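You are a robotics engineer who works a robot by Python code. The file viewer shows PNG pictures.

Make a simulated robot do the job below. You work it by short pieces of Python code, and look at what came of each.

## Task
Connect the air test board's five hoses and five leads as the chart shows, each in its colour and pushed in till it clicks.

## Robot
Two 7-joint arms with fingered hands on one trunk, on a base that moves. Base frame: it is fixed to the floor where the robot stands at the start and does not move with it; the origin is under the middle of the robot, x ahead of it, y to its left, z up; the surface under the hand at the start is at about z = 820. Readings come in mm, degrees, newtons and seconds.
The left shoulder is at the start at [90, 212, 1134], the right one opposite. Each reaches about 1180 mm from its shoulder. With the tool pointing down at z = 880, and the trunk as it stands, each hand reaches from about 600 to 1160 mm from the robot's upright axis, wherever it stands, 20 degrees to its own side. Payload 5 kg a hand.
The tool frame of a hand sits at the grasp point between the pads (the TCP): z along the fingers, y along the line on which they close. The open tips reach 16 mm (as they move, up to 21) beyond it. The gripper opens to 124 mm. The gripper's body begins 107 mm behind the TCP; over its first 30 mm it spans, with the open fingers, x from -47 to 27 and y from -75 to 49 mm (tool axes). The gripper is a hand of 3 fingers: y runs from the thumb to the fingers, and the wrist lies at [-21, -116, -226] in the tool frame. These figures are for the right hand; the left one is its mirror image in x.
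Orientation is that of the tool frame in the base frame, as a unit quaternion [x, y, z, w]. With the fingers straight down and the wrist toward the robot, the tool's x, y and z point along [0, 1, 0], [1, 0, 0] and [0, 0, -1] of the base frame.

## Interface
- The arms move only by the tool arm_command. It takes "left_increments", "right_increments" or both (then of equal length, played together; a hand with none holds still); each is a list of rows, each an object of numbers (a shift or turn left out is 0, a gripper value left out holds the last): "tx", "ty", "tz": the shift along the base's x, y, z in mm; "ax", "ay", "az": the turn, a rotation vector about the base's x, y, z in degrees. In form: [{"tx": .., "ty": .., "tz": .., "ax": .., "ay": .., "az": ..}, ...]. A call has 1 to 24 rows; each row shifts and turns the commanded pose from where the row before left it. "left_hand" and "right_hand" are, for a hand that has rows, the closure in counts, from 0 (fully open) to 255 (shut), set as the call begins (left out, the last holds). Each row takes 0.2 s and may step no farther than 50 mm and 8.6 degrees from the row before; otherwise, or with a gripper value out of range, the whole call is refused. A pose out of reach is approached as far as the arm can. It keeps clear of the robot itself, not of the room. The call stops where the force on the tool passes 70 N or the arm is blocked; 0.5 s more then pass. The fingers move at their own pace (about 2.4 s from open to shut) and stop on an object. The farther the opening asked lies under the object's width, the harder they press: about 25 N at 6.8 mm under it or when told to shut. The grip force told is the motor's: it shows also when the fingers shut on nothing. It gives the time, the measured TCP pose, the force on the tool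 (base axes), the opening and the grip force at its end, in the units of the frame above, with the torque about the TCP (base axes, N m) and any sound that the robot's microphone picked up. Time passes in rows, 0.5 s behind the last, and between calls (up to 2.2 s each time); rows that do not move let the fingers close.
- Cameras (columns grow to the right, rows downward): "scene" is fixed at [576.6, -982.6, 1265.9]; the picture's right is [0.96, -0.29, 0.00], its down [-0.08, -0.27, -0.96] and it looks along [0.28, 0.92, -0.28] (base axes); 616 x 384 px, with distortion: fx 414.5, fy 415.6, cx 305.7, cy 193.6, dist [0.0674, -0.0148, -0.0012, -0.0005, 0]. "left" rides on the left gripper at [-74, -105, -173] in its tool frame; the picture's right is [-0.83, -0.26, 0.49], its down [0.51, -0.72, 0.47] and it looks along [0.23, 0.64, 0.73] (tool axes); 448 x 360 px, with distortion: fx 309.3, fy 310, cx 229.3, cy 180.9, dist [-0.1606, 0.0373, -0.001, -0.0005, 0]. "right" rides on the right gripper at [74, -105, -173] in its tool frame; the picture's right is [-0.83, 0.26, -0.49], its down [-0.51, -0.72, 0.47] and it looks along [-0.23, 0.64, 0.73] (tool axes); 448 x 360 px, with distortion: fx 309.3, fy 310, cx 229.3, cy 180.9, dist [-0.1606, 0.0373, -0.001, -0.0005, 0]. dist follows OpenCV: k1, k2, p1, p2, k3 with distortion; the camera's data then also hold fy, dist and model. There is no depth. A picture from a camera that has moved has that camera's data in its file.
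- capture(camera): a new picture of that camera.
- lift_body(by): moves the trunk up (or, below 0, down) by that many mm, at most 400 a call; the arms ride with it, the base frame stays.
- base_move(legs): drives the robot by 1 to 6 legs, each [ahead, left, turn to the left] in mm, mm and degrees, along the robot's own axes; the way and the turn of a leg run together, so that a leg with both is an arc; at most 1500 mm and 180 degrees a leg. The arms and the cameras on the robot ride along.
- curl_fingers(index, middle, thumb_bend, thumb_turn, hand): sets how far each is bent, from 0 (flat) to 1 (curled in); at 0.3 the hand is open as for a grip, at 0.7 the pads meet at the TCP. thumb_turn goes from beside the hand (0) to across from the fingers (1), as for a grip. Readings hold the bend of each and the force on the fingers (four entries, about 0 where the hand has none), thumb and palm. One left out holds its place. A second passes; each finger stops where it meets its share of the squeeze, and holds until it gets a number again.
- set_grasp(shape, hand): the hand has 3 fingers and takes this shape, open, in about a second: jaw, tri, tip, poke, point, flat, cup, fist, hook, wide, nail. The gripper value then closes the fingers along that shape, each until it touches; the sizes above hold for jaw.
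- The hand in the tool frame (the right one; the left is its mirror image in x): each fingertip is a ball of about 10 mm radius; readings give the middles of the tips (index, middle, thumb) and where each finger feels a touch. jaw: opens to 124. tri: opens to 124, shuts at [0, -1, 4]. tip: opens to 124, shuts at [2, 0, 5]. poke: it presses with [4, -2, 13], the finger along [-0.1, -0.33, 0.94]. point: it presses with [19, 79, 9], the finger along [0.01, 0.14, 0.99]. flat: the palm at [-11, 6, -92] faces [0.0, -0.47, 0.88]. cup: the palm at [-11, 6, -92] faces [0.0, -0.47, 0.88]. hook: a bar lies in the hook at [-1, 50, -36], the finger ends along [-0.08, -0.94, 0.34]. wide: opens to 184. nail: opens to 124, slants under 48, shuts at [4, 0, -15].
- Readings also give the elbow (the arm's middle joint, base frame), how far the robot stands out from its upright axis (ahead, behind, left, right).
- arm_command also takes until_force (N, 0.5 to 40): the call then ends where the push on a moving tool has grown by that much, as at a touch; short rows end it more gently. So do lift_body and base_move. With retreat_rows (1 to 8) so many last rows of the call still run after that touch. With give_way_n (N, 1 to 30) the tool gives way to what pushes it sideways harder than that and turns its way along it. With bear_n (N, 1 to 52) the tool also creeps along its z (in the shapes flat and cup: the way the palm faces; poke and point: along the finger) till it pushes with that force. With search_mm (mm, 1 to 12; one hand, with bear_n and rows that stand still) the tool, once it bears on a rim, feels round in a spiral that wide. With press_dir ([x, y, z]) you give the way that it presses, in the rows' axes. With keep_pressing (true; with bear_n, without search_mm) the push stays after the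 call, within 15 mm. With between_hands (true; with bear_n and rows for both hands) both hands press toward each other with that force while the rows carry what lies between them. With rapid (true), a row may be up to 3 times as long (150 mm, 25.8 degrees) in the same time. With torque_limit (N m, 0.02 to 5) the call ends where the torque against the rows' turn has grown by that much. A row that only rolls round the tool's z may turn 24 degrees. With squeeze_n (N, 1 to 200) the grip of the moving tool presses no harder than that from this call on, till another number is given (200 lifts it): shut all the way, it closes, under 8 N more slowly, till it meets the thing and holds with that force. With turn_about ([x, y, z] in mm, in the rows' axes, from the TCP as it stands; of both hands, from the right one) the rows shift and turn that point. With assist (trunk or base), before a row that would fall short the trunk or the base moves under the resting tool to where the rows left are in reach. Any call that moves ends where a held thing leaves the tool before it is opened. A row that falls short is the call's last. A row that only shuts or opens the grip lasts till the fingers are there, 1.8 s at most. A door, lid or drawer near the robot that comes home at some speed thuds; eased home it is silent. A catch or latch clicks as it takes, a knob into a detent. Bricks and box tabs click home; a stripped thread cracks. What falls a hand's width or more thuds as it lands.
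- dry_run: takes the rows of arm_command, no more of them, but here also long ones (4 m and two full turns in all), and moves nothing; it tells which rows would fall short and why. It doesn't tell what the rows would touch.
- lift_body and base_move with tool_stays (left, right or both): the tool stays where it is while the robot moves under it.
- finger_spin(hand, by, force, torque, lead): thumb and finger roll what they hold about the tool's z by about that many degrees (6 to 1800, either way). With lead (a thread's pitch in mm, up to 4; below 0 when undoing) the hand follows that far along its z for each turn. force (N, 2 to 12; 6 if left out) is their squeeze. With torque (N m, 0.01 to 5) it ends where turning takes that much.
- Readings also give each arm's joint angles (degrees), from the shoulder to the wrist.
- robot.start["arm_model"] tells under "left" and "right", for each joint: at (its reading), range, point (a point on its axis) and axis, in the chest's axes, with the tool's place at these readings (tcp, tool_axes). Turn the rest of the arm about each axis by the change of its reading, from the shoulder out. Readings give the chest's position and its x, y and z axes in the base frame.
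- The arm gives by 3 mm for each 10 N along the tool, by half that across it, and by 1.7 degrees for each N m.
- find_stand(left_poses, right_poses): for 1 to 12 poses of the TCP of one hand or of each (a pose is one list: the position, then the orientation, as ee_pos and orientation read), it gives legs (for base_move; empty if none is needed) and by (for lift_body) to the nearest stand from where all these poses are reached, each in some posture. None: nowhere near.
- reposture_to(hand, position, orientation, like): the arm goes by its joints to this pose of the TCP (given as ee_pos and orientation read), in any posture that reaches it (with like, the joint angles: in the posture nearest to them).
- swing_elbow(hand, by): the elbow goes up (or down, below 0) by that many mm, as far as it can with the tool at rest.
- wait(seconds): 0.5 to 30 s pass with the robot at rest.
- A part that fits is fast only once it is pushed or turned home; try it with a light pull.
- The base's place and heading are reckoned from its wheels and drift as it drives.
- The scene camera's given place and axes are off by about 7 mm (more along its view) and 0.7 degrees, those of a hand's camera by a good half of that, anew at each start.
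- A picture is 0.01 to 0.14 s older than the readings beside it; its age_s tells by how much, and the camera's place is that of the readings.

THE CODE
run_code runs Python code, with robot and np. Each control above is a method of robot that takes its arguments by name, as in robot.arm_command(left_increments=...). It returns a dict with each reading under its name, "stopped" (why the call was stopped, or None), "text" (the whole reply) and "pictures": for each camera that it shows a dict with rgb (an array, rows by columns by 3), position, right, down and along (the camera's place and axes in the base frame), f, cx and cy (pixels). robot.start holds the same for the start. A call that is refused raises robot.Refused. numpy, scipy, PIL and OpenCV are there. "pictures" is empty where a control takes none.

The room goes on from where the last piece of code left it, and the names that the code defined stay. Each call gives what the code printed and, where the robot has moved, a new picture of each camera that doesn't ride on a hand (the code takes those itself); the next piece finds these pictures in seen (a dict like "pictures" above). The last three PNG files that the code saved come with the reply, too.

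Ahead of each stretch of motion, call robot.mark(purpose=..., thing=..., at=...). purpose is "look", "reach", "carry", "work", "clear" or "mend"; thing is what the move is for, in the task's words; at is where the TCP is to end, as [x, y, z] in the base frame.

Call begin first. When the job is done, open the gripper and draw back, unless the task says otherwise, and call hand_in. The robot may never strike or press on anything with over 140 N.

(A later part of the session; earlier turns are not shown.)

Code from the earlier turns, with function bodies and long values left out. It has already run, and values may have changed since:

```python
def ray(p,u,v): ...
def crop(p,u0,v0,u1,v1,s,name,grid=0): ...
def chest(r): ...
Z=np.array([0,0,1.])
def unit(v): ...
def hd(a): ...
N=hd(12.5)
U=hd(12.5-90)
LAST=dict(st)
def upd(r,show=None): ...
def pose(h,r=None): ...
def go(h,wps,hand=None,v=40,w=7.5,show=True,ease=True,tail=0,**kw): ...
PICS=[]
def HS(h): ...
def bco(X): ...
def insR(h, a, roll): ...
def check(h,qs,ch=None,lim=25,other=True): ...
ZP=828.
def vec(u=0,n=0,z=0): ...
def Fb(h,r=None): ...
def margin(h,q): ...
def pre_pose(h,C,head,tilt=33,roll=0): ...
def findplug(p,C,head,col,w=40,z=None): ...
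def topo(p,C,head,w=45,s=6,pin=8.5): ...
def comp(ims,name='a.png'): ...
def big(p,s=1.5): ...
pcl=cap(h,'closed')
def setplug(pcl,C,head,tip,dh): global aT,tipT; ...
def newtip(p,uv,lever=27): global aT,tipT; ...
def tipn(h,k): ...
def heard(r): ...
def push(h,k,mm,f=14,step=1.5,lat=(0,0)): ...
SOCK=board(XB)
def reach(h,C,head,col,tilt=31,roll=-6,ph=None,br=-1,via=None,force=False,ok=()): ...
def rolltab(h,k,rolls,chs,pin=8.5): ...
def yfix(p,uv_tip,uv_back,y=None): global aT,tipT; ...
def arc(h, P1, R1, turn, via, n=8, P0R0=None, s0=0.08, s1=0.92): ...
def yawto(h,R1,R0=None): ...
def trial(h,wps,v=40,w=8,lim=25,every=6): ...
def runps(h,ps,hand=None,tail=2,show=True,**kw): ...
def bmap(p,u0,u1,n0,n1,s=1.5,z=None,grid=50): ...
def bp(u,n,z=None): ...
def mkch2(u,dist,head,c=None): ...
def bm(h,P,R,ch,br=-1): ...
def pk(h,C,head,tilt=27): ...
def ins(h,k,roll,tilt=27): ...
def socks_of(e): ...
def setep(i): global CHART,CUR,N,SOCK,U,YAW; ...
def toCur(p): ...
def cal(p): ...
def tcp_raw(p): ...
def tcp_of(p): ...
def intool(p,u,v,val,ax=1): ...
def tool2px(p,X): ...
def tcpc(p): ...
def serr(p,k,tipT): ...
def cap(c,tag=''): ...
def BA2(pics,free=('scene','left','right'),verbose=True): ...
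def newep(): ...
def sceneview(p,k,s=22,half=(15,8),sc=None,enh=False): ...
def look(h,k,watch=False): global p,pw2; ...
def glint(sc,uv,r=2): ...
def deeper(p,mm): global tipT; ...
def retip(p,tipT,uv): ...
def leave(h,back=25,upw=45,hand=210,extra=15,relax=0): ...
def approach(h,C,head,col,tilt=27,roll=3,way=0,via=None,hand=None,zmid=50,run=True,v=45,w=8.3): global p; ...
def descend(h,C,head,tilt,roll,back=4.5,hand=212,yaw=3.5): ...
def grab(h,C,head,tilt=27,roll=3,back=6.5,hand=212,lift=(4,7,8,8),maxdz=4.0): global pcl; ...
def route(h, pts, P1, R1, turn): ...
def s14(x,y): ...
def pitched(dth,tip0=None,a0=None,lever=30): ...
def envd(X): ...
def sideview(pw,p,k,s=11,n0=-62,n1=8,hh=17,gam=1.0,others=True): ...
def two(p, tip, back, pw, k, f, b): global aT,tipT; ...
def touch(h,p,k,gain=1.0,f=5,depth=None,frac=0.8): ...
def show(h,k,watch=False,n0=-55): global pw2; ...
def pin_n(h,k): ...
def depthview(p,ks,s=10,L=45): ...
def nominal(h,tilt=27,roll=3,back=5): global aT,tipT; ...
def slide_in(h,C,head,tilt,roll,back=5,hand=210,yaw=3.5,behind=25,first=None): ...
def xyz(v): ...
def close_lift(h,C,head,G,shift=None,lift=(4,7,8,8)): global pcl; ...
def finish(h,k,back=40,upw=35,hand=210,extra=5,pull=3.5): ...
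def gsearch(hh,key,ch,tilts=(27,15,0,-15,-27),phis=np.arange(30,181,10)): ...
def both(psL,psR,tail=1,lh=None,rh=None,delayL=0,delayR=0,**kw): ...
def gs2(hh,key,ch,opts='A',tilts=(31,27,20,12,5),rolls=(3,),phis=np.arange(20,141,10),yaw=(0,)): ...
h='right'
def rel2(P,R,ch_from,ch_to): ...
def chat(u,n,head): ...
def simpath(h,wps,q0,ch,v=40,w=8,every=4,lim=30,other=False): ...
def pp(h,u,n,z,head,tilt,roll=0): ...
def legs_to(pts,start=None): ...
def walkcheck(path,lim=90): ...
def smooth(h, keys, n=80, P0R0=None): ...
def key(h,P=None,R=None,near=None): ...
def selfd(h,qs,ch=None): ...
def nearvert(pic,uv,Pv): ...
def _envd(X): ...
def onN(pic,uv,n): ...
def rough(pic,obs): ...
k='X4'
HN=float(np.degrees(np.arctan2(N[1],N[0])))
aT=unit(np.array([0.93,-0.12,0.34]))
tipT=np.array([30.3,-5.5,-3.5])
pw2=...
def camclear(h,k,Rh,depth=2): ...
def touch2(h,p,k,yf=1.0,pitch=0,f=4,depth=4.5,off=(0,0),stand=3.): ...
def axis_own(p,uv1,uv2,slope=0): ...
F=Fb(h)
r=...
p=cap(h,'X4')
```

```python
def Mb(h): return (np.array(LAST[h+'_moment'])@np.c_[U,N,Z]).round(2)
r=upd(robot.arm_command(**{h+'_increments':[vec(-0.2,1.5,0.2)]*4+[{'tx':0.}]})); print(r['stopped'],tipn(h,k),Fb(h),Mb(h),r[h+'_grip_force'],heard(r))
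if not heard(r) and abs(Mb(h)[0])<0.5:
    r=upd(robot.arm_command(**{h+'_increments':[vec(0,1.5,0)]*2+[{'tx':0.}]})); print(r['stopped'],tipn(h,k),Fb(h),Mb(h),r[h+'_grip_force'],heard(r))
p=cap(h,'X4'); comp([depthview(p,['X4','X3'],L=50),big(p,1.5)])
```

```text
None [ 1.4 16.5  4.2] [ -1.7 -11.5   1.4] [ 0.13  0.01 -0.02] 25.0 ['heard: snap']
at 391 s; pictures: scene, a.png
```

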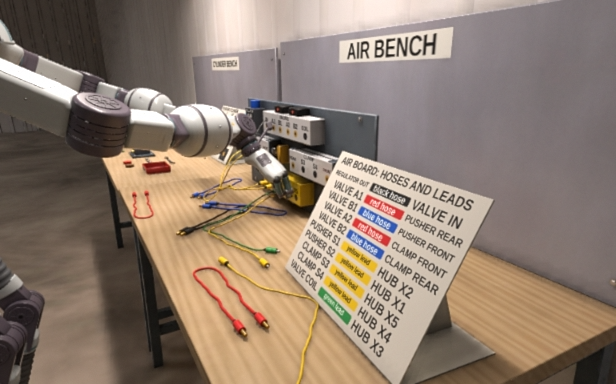

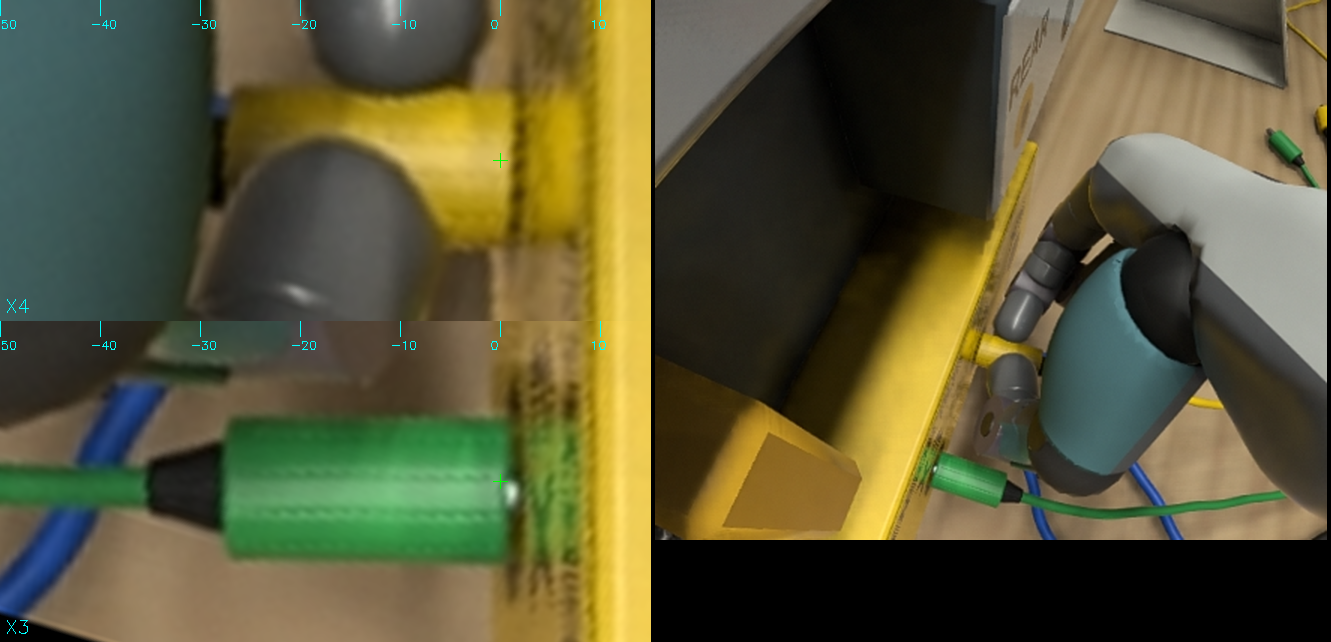

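```python
print(finish(h,k))
THING='third yellow lead to HUB X5'
C=bp(322,-310,ZP); head=HN+92
approach(h,C,head,'y',29,3,run=False,zmid=80)
sc=cap('scene'); comp([bmap(sc,-100,700,-480,40,s=1.3)])
```

```text
pull [-0.1  2.3  1.8] [] 19.8
t 395.9 stop None P [797.1, 288.8, 909.2] F [0.4, -0.1, -0.2] M [0.03, -0.02, 0.0] open 22.1 grip 0.1
   q [78.1, 30.7, -75.0, 83.0, 32.0, -88.1, 138.1] elb [372.4, 2.8, 1155.8] tips [[4.8, 20.7, -14.2], [-13.3, -4.9, -57.4], [3.0, -22.5, -16.0]] ff [0.0, 0.0, 0.0, 0.0, 0.0, 0.1]
    ["right joints allow a turn about the tool's z of: [70.0, -360.0]"]
True
0 [778. 275. 913.] [ 77.  33. -75.  87.  32. -89. 139.] m 26 elb [ 361.  -20. 1155.] wr [ 645.  319. 1125.]
7 [676.  38. 921.] [ 77.  71. -81.  97.  64. -34.  67.] m 47 elb [ 167. -235. 1256.] wr [ 548.  -52. 1121.]
12 [646. -67. 871.] [ 70.  69. -76.  72. 128. -45. -27.] m 36 elb [ 172. -227. 1229.] wr [ 583. -221. 1064.]
rows 13 min margin 26 {}
turn 91
NOT RUN
at 396 s; pictures: scene, a.png
```

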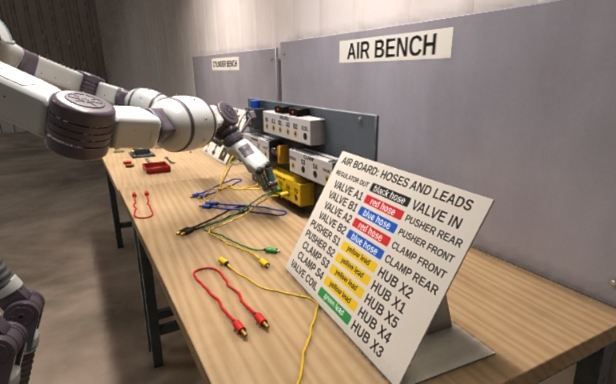

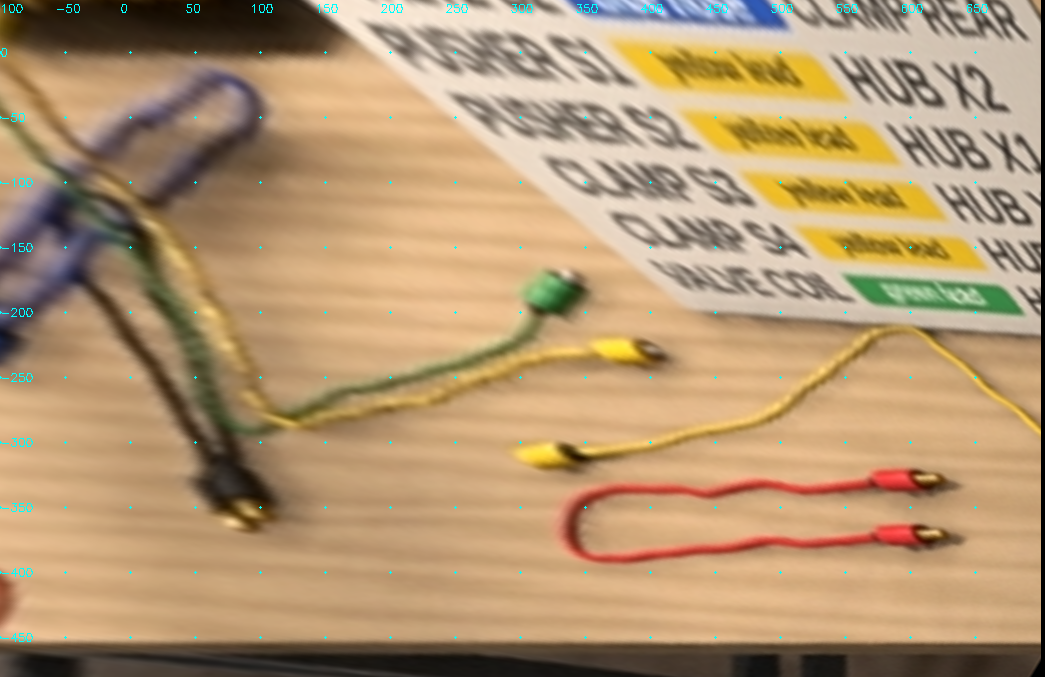

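```python
C,head=approach(h,C,head,'y',30,3,zmid=80,hand=212)
```

```text
0 [778. 275. 913.] [ 77.  33. -75.  87.  32. -89. 139.] m 26 elb [ 361.  -20. 1155.] wr [ 645.  319. 1125.]
7 [676.  38. 921.] [ 77.  71. -81.  97.  65. -34.  66.] m 47 elb [ 167. -236. 1256.] wr [ 547.  -54. 1120.]
12 [646. -67. 871.] [ 70.  68. -75.  71. 129. -45. -27.] m 35 elb [ 173. -226. 1228.] wr [ 583. -224. 1062.]
rows 13 min margin 26 {}
turn 91
t 399.2 stop None P [646.7, -66.6, 872.3] F [-1.0, -0.1, -0.8] M [0.0, 0.01, 0.0] open 21.4 grip 0.0
   q [65.5, 67.7, -68.7, 71.2, 125.3, -46.7, -25.3] elb [165.8, -224.9, 1216.7] tips [[5.0, 20.0, -13.8], [-13.3, -4.9, -57.4], [3.0, -21.0, -16.4]] ff [0.0, 0.0, 0.0, 0.1, 0.1, 0.0]
    ["right joints allow a turn about the tool's z of: [170.0, -70.0]"]
(array([633.71300532, -28.83302578, 828.        ]), np.float64(114.3097466671758), np.float64(31.06850896758725), np.float64(17.711733518047183))
board [[ 323.9 -309.   828. ]]
at 399 s; pictures: scene, a.png
```

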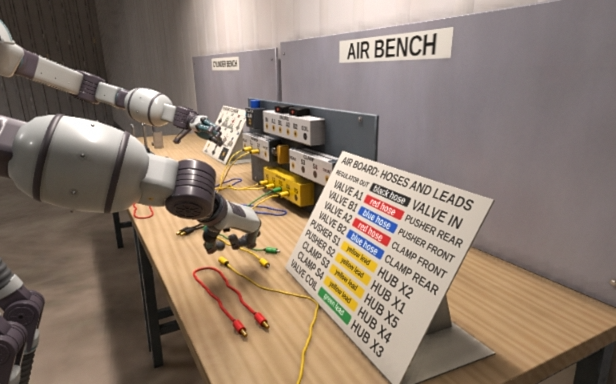

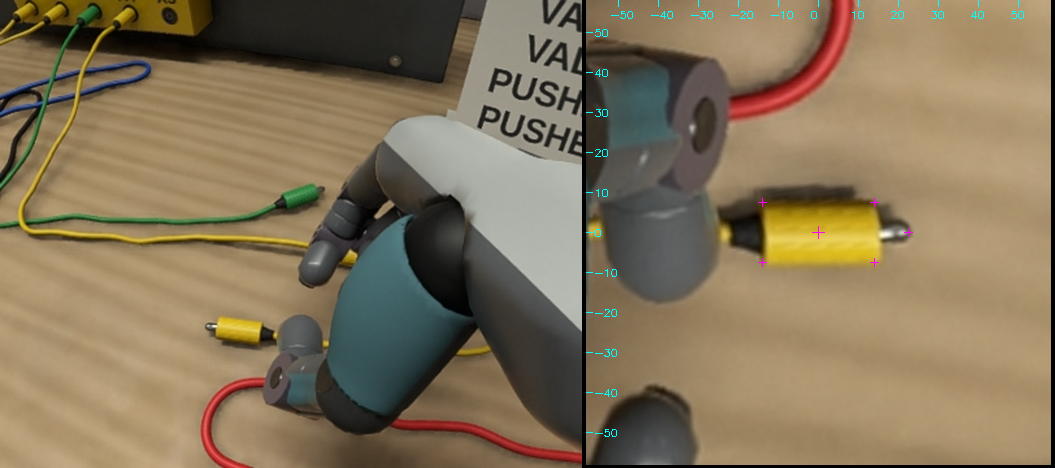

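```python
C=C+0.6*hd(head)
p=grab(h,C,head,30,3,back=5,maxdz=1.6)
```

```text
down: above aim [-0.2  1.1 -0.6] F [0.2, -0.1, 4.7] ff [3.8, 0.1, 0.1, 0.0, 0.0, 0.1] q [61.2, 64.1, -67.8, 70.7, 125.0, -44.4, -29.1] None
closed: dz -0.9 open 9.0 grip 12.0
lifted: open 5.6 grip 11.4 None
at 405 s; pictures: scene, a.png
```

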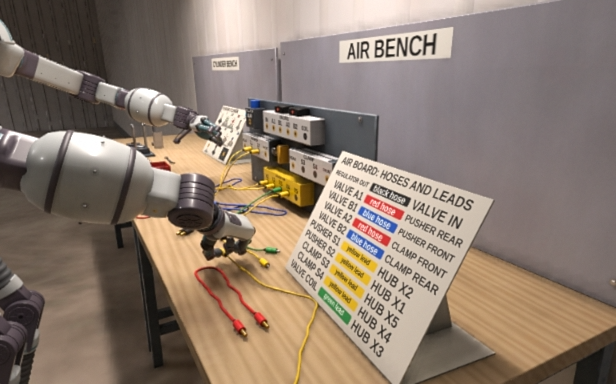

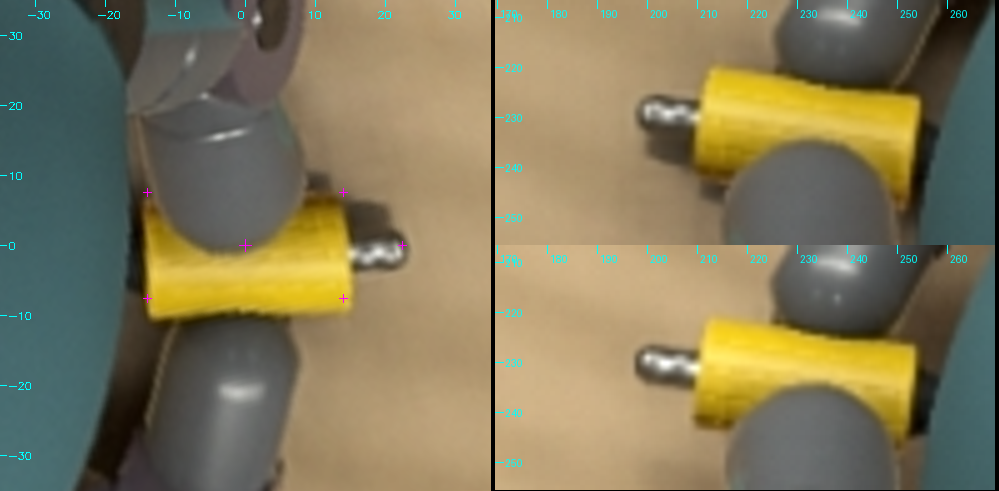

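```python
k='X5'; setplug(pcl,C,head,(23.2,-0.6),1.5); newtip(p,(197.4,229.8)); deeper(p,1.0); print(tipT.round(1),aT.round(3))
R=insR(h,aT,9); P=SOCK[k]-17*N-R@tipT; kf=key(h,P,R,near=HN); k0=key(h,near=110); print(k0,kf)
t2=[k0,(255,-308,915,103,36,3),(180,-298,1050,84,50,3),(140,-285,1140,64,58,3),(122,-215,1040,42,46,6),(113,-135,940,24,35,8),(110,-80,893,kf[3]+1,kf[4],kf[5]),kf]
qs=simpath(h,smooth(h,t2),np.array(LAST[h+'_joint angles']),chest(LAST),v=28,w=6,lim=25,every=6,other=True); print(camclear(h,k,R))
if min(margin(h,q) for q in qs)>8:
    robot.mark(purpose='carry',thing=THING,at=list(map(float,P+25*N)))
    r=go(h,smooth(h,t2),v=28,w=6,tail=2); look(h,k,True)
    sc=cap('scene'); comp([bmap(sc,-100,700,-480,40,s=1.1)],'b.png')
```

```text
tipT [25.7 -4.7  0.6] aT [ 0.862 -0.096  0.499] px [[198.  228.6]]
[25.4 -5.   1.9] [ 0.851 -0.124  0.51 ]
(np.float64(327.7), np.float64(-308.3), np.float64(854.6), np.float64(110.5), np.float64(29.9), np.float64(3.0)) (np.float64(110.1), np.float64(-44.6), np.float64(886.3), np.float64(8.0), np.float64(29.8), np.float64(8.9))
   0 [ 316. -308.  862.] [ 62.  66. -68.  76. 123. -44. -24.] m 41 elb [ 388. -809. 1201.]
   6 [ 211. -304.  985.] [ 68.  76. -72. 100. 114. -28.  15.] m 44 elb [ 408. -859. 1259.]
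   12 [ 146. -289. 1132.] [ 73.  81. -70. 122.  44. -25. 112.] m 22 elb [ 413. -890. 1295.]
   18 [ 121. -210. 1033.] [ 70.  61. -70. 118.  23. -66. 136.] m 26 elb [ 374. -753. 1201.]
   24 [ 111. -107.  910.] [ 72.  37. -72.  90.  24. -87. 143.] m 28 elb [ 262. -605. 1131.]
   27 [110. -45. 886.] [ 74.  28. -72.  74.  24. -85. 143.] m 29 elb [ 204. -553. 1126.]
  min m 18 {('pX4', 'tIP'): (11, 27), ('cX4', 'tIP'): (11, 27)}
[  33.  -25. 1072.]
t 411.0 stop None P [763.1, 225.6, 911.4] F [-0.8, -0.4, -0.2] M [0.0, 0.01, -0.02] open 5.3 grip 11.3
   q [70.8, 41.0, -70.8, 95.5, 23.0, -82.9, 140.5] elb [312.1, -78.1, 1133.1] tips [[5.3, 11.2, -13.9], [-13.1, -2.0, -71.3], [2.9, -16.0, -15.8]] ff [11.1, 0.1, 0.0, 0.1, 10.1, 0.0]
    ["right joints allow a turn about the tool's z of: [80.0, -360.0]"]
t 413.4 stop None P [837.0, 246.8, 870.7] F [0.2, 0.6, 0.2] M [-0.02, 0.02, 0.0] open 5.4 grip 10.7
   q [73.3, 27.7, -69.9, 73.9, 23.1, -85.3, 142.2] elb [363.9, 22.6, 1119.1] tips [[5.3, 11.2, -13.9], [-13.3, -2.0, -71.3], [1.4, -14.5, -15.8]] ff [11.6, 0.0, 0.1, 0.0, 10.3, 0.0]
    ["right joints allow a turn about the tool's z of: [100.0, -360.0]"]
socks ['CR', 'S3', 'X5'] [ 0.9  0.3 -0.1  0.1  0.   0. ]
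err u,n,z [  2.5 -18.5  -0.3] axis [-0.  1. -0.] tip px [[197.4 229.8]]
at 413 s; pictures: scene, a.png, b.png
```

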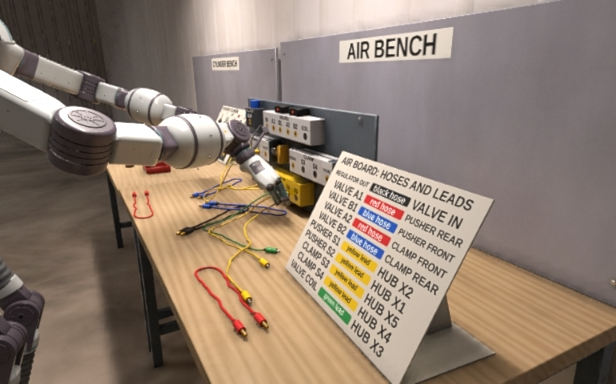

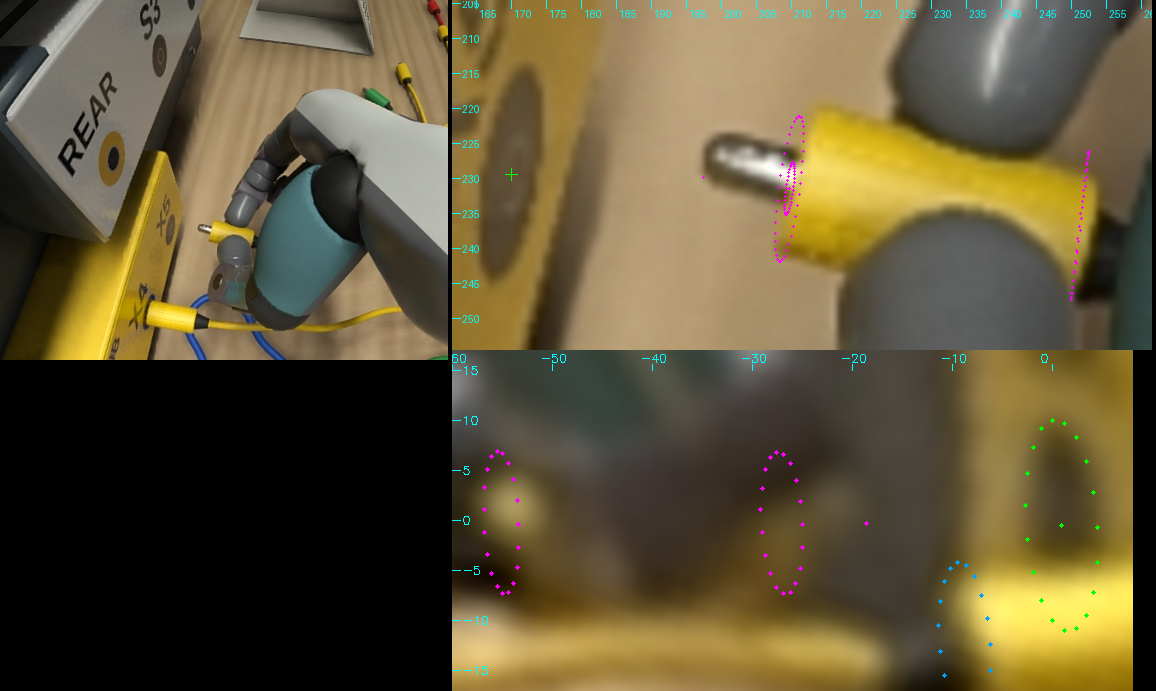

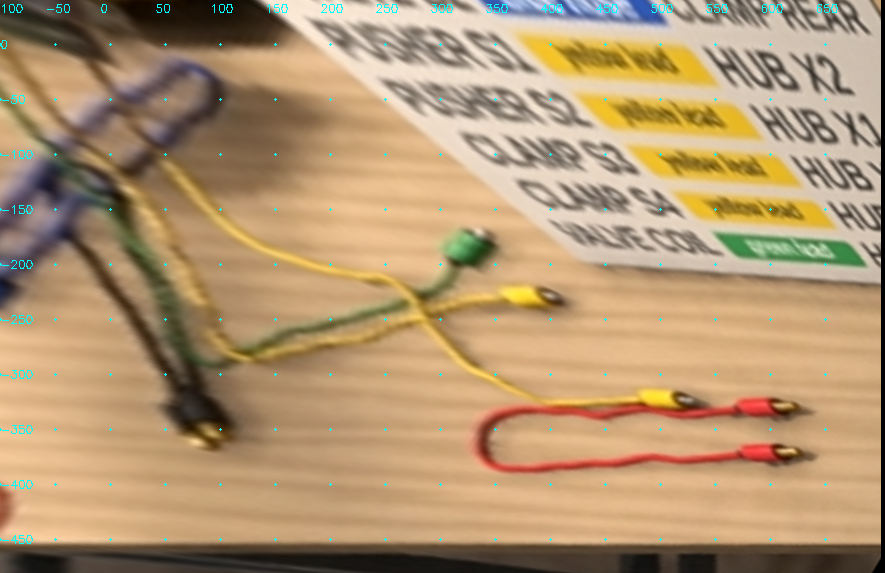

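```python
two(p,(197.3,226.4),(256,238.3),pw2,k,(-21,1.2),(-57,-1))
r=touch2(h,p,k,0.8,0)
look(h,k,True); print(camclear(h,k,pose(h)[1]))
```

```text
tipT [26.7 -3.4  0.8] aT [ 0.884 -0.075  0.461] axis [0.054 0.997 0.05 ] err [  4.4 -18.2   1. ]
touch None [-1.   4.7  0.3] [ 2.  -2.1 -1.6] grip 20.7 []
socks ['CR', 'S3', 'X5'] [ 1.4 -1.6 -0.1  0.  -0.  -0. ]
err u,n,z [-0.4  2.  -0. ] axis [0.01 1.   0.05] tip px [[197.3 226.4]]
[  34.  -28. 1073.]
at 416 s; pictures: scene, a.png
```

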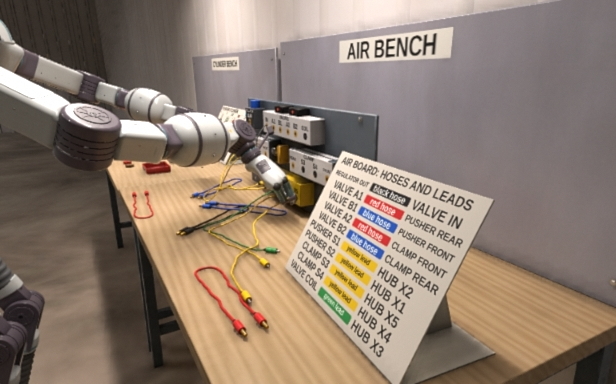

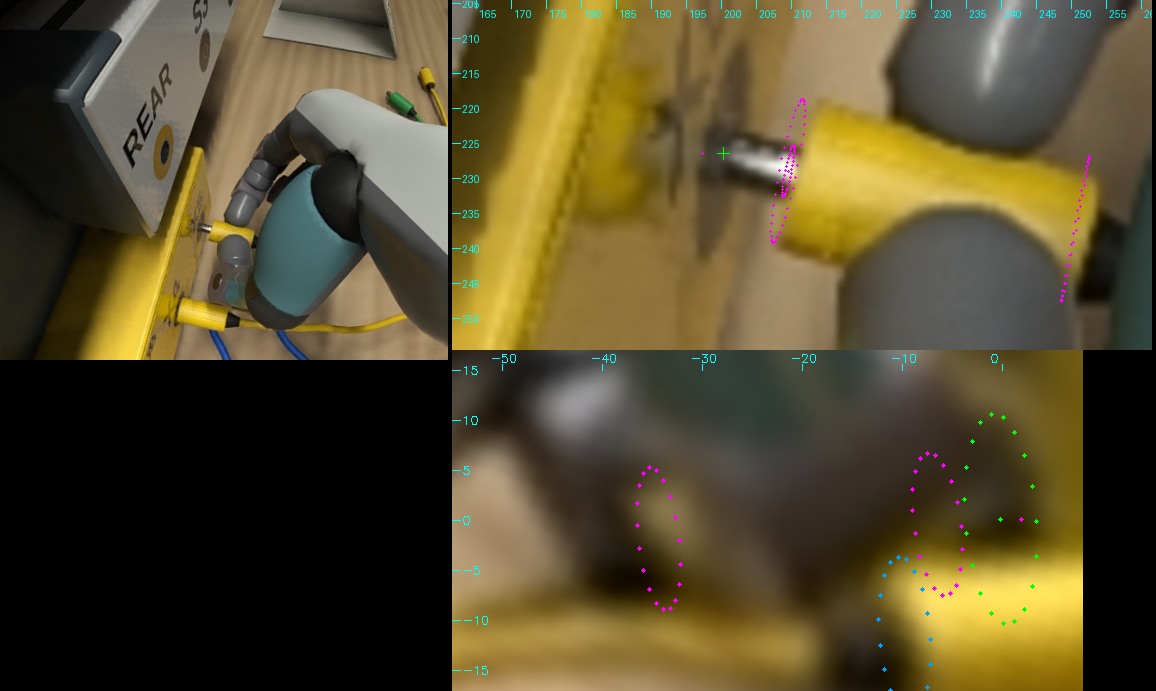

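```python
def seat(h,k,mm,lat=(0,0),fmax=23,mlim=0.6):
    n=max(1,int(round(mm/1.5))); rows=[vec(lat[0]/min(n,3)*(i<3),mm/n,lat[1]/min(n,3)*(i<3)) for i in range(n)]+[{'tx':0.}]
    for it in range(4):
        r=upd(robot.arm_command(**{h+'_increments':rows})); F=Fb(h); print('seat',tipn(h,k),F,Mb(h),'grip',r[h+'_grip_force'],heard(r),r['stopped'])
        if heard(r) or r['stopped'] or -F[1]>fmax-4 or np.abs(Mb(h)).max()>mlim or max(abs(F[0]),abs(F[2]))>7 or it==1: break
        rows=[vec(F[0]/4,1.5,F[2]/4)]*2+[{'tx':0.}]
    return any('snap' in x for x in heard(r))
ok=seat(h,k,10.5,(1.5,0.3))
p=cap(h,k); comp([depthview(p,['X5','X4'],L=50),big(p,1.5)])
```

```text
seat [ 0.1  8.4 -0.6] [ -0.2 -14.6  -0.5] [ 0.14 -0.02  0.  ] grip 25.7 [] None
seat [-0.2 10.7  0.8] [ -0.2 -19.    0.2] [ 0.16  0.01 -0.06] grip 24.8 [] None
at 418 s; pictures: scene, a.png
```

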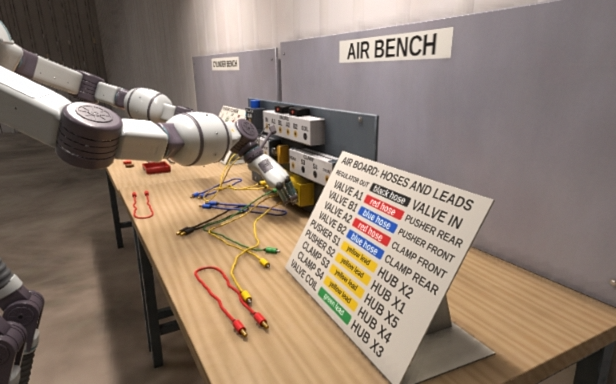

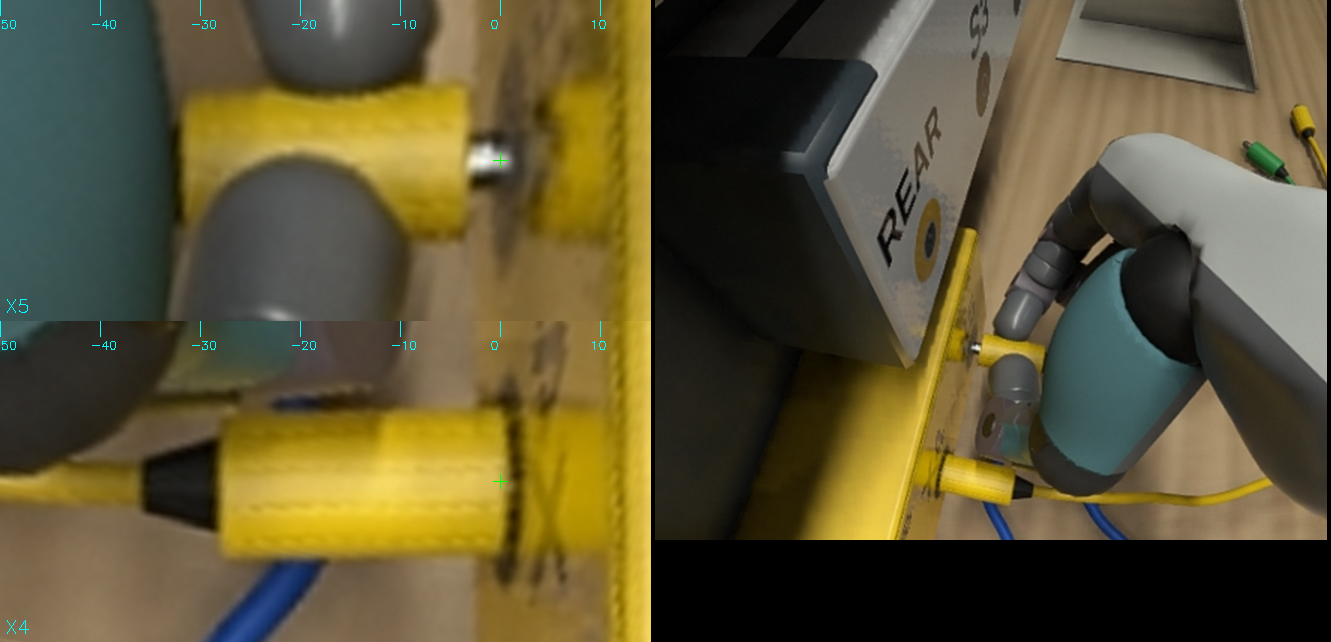

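```python
r=upd(robot.arm_command(**{h+'_increments':[vec(0,1.5,0)]*2+[{'tx':0.}]})); print(tipn(h,k),Fb(h),Mb(h),'grip',r[h+'_grip_force'],heard(r),r['stopped'])
p=cap(h,k); comp([depthview(p,['X5','X4'],L=50),big(p,1.5)])
```

```text
[-0.1 14.3  1.2] [  0.6 -17.    1. ] [ 0.08  0.02 -0.02] grip 24.9 ['heard: snap'] None
at 419 s; pictures: scene, a.png
```

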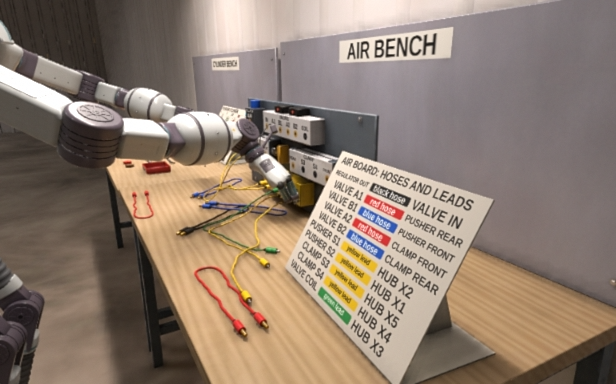

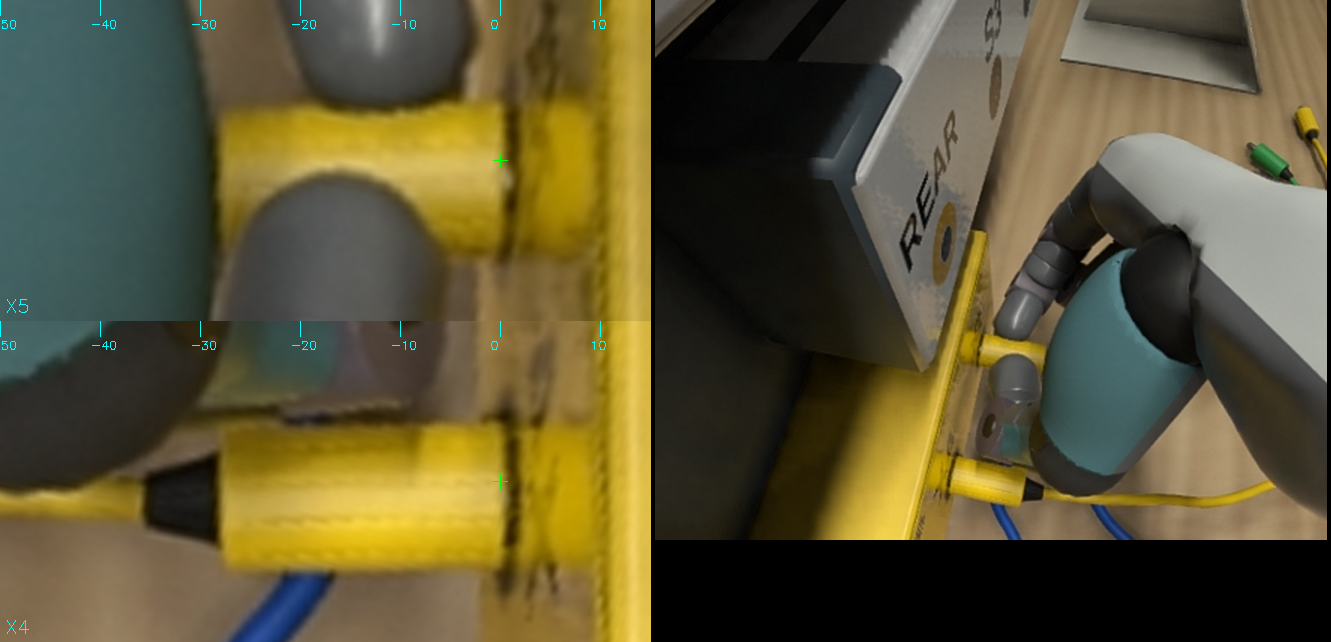

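```python
print(finish(h,k))
sc=cap('scene'); pl=cap('left','w'); p=cap(h,'after X5')
pL1=[q for q in PICS if q['tag']=='lift1'][-1]
comp([crop(sc,165,135,305,250,7,'tmp.jpg',20),crop(pL1,60,195,200,360,5,'tmp.jpg',20)],'a.png')
comp([bmap(pL1,-480,200,-460,40,s=1.3),big(pl,1.7)],'b.png')
```

```text
pull [ 1.6 -3.3  0.1] [] 24.8
t 423.2 stop None P [808.4, 238.8, 906.1] F [0.8, -0.3, -0.4] M [0.0, 0.0, -0.02] open 22.4 grip 0.0
   q [73.7, 32.6, -69.7, 83.2, 25.0, -88.6, 141.7] elb [351.0, -13.7, 1132.4] tips [[4.3, 20.8, -14.4], [-13.2, -3.9, -56.9], [2.6, -21.9, -17.6]] ff [0.0, 0.0, 0.1, 0.0, 0.0, 0.1]
    ["right joints allow a turn about the tool's z of: [120.0, -360.0]"]
True
at 423 s; pictures: scene, a.png, b.png
```

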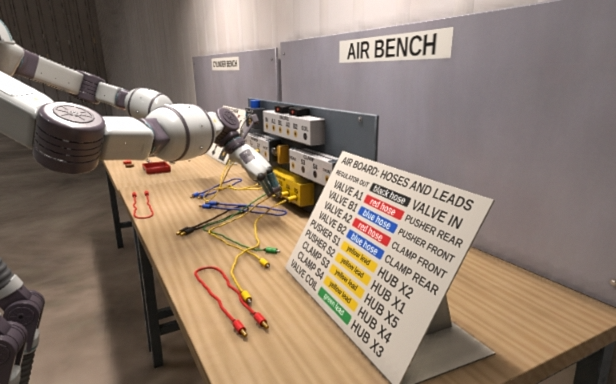

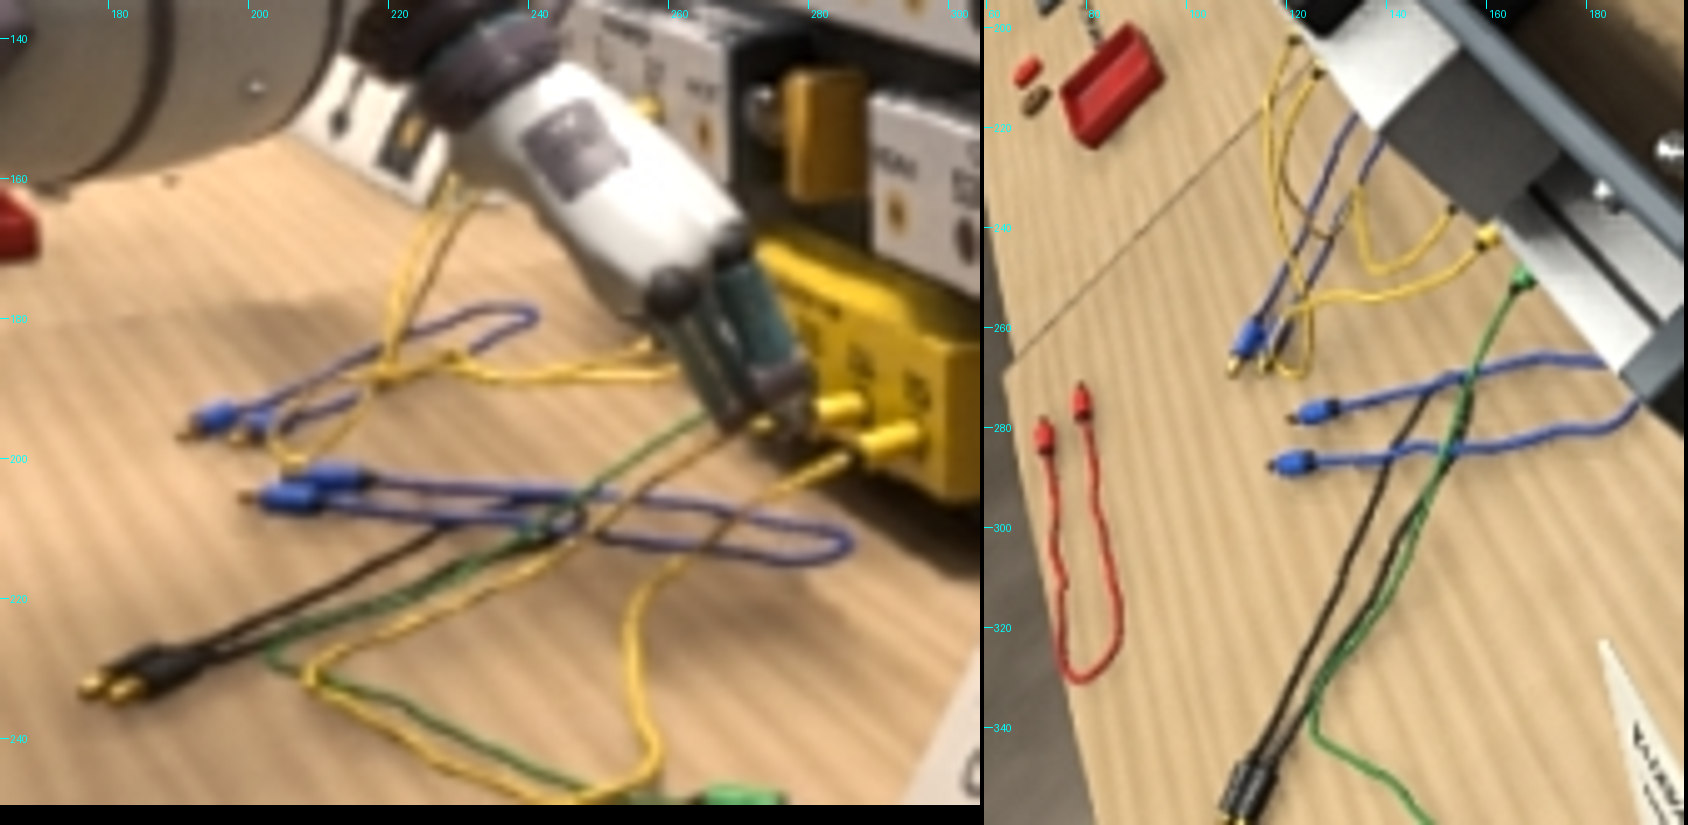

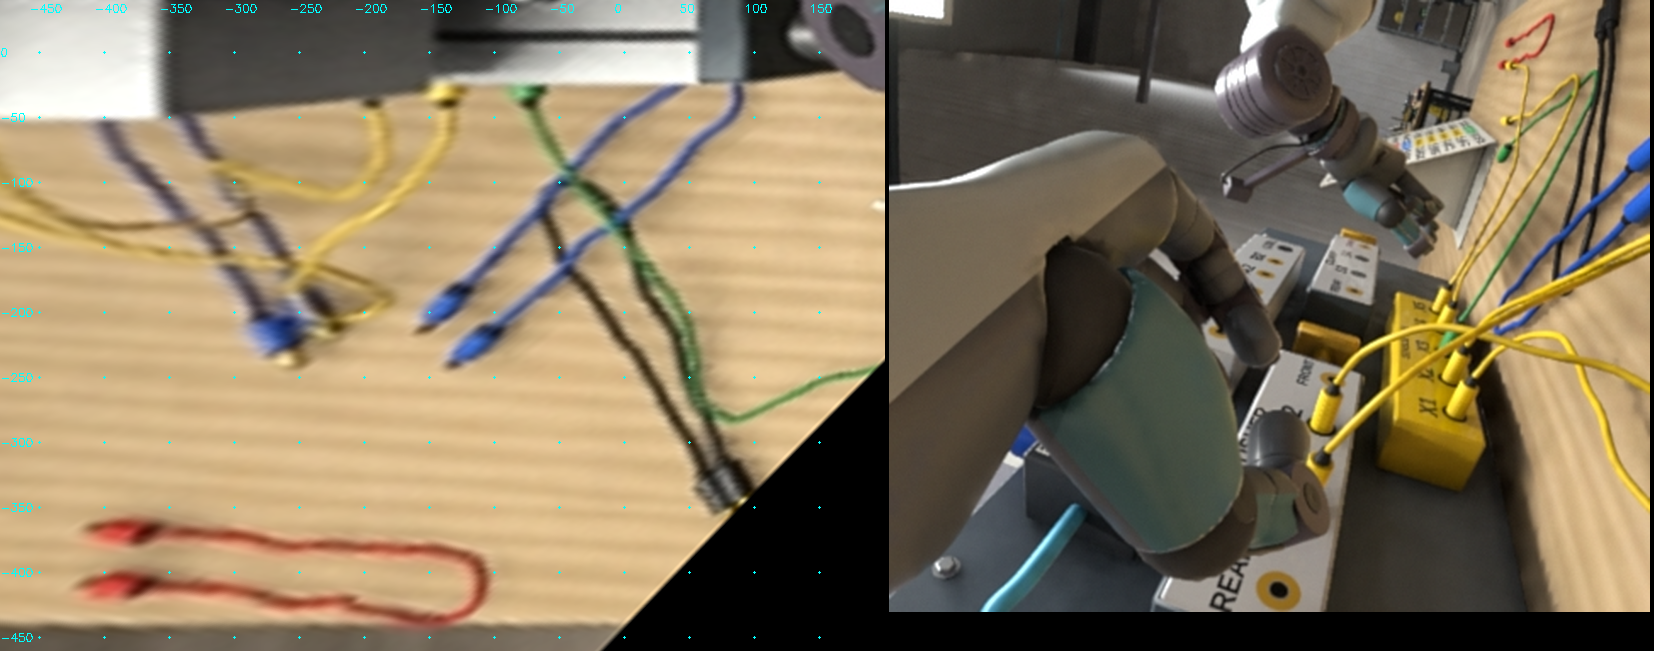

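```python
THING='blue hose to CLAMP REAR'; PINL=16
C=bp(-116,-224,ZP); head=HN+128
k0=key(h); kp=key(h,*pre_pose(h,C,head,29,3),near=head); print(k0,kp)
ap=[k0,(85,-140,975,35,30,6),(10,-195,985,85,28,3),(-65,-200,930,130,29,3),kp]
qs=simpath(h,smooth(h,ap),np.array(LAST[h+'_joint angles']),chest(LAST),v=40,w=8.3,lim=35,every=4,other=True)
```

```text
(np.float64(111.4), np.float64(-74.6), np.float64(921.0), np.float64(10.8), np.float64(29.8), np.float64(8.9)) (np.float64(-79.4), np.float64(-195.4), np.float64(886.0), np.float64(143.2), np.float64(29.0), np.float64(3.0))
   0 [108. -89. 935.] [ 74.  35. -70.  88.  25. -88. 139.] m 27 elb [ 253. -590. 1138.]
   4 [  71. -157.  979.] [ 74.  48. -72. 106.  30. -74. 119.] m 38 elb [ 325. -663. 1174.]
   8 [  23. -192.  985.] [ 77.  54. -76. 109.  42. -54.  91.] m 35 elb [ 350. -691. 1201.]
   12 [ -30. -199.  968.] [ 82.  51. -83. 101.  73. -39.  46.] m 43 elb [ 339. -661. 1217.]
   16 [ -76. -197.  900.] [ 79.  40. -82.  83. 105. -48.  -9.] m 59 elb [ 281. -599. 1173.]
   17 [ -79. -195.  886.] [ 78.  38. -81.  80. 107. -50. -14.] m 57 elb [ 269. -591. 1164.]
  min m 27 {}
at 423 s; pictures: none, as the robot has not moved
```

```python
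def arrive(h,keys,col,v=40,w=8.3,hand=212,wv=62):
    global p,C,head
    robot.mark(purpose='reach',thing=THING,at=list(map(float,C)))
    r=go(h,smooth(h,keys),v=v,w=w,hand=hand,tail=2)
    p=cap(h,'pre'); f=findplug(p,C,head,col); print(f)
    if f: C,head=f[0],f[1]; print('board',bco(C).round(1))
    comp([big(p,1.5),topo(p,C,head,w=wv,s=4.5,pin=PINL)])
arrive(h,ap,'b')
```

```text
t 427.4 stop None P [635.4, 392.4, 870.3] F [-0.3, -0.6, 0.7] M [0.01, 0.0, 0.01] open 22.5 grip 0.0
   q [76.3, 37.2, -78.4, 78.9, 105.8, -51.5, -14.5] elb [343.0, -47.4, 1154.5] tips [[4.3, 20.8, -14.4], [-13.2, -3.9, -56.9], [2.6, -21.9, -17.6]] ff [0.1, 0.1, 0.0, 0.1, 0.0, 0.0]
    ["right joints allow a turn about the tool's z of: [190.0, -90.0]"]
(array([602.98167514, 413.69949867, 828.        ]), np.float64(146.69828240370927), np.float64(30.684055702005494), np.float64(16.197967671104895))
board [[-111.2 -222.7  828. ]]
at 427 s; pictures: scene, a.png
```

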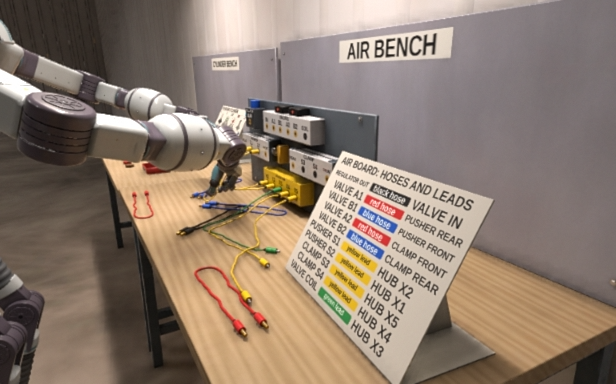

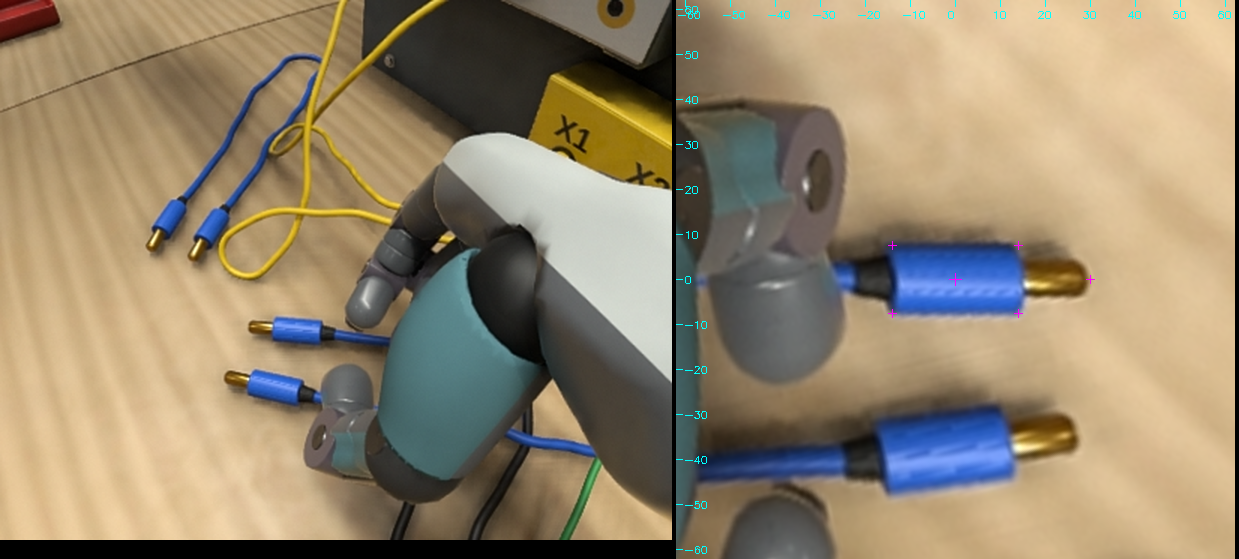

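```python
PINL=14.5; C=C+0.5*hd(head)
G=slide_in(h,C,head,29,3,back=5,behind=27,first=22)
pd=cap(h,'down'); comp([topo(pd,C,head,w=55,s=6,pin=PINL),big(pd,1.3)])
```

```text
down: above aim [-1.2 -0.5  1.3] F [0.1, 0.3, 3.9] ff [0.1, 0.2, 0.1, 0.0, 0.3, 0.1] None
at 432 s; pictures: scene, a.png
```

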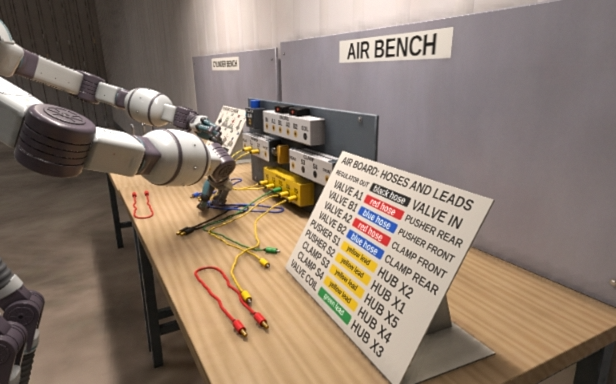

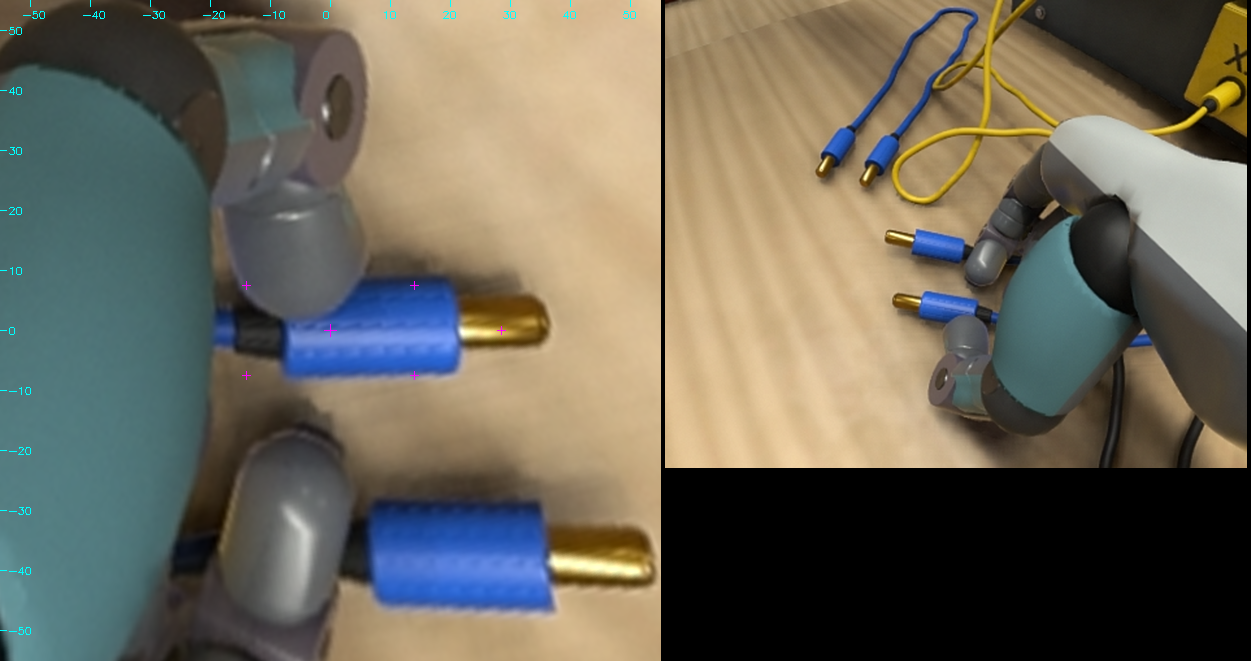

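```python
sh=10*hd(head)+0.7*hd(head+90); C=C+8.5*hd(head)+0.7*hd(head+90); head+=1.5
p=close_lift(h,C,head,G,sh)
```

```text
closed: dz 2.0 open 7.1 grip 12.0
lifted: open 5.1 grip 11.1 None
at 436 s; pictures: scene, a.png
```

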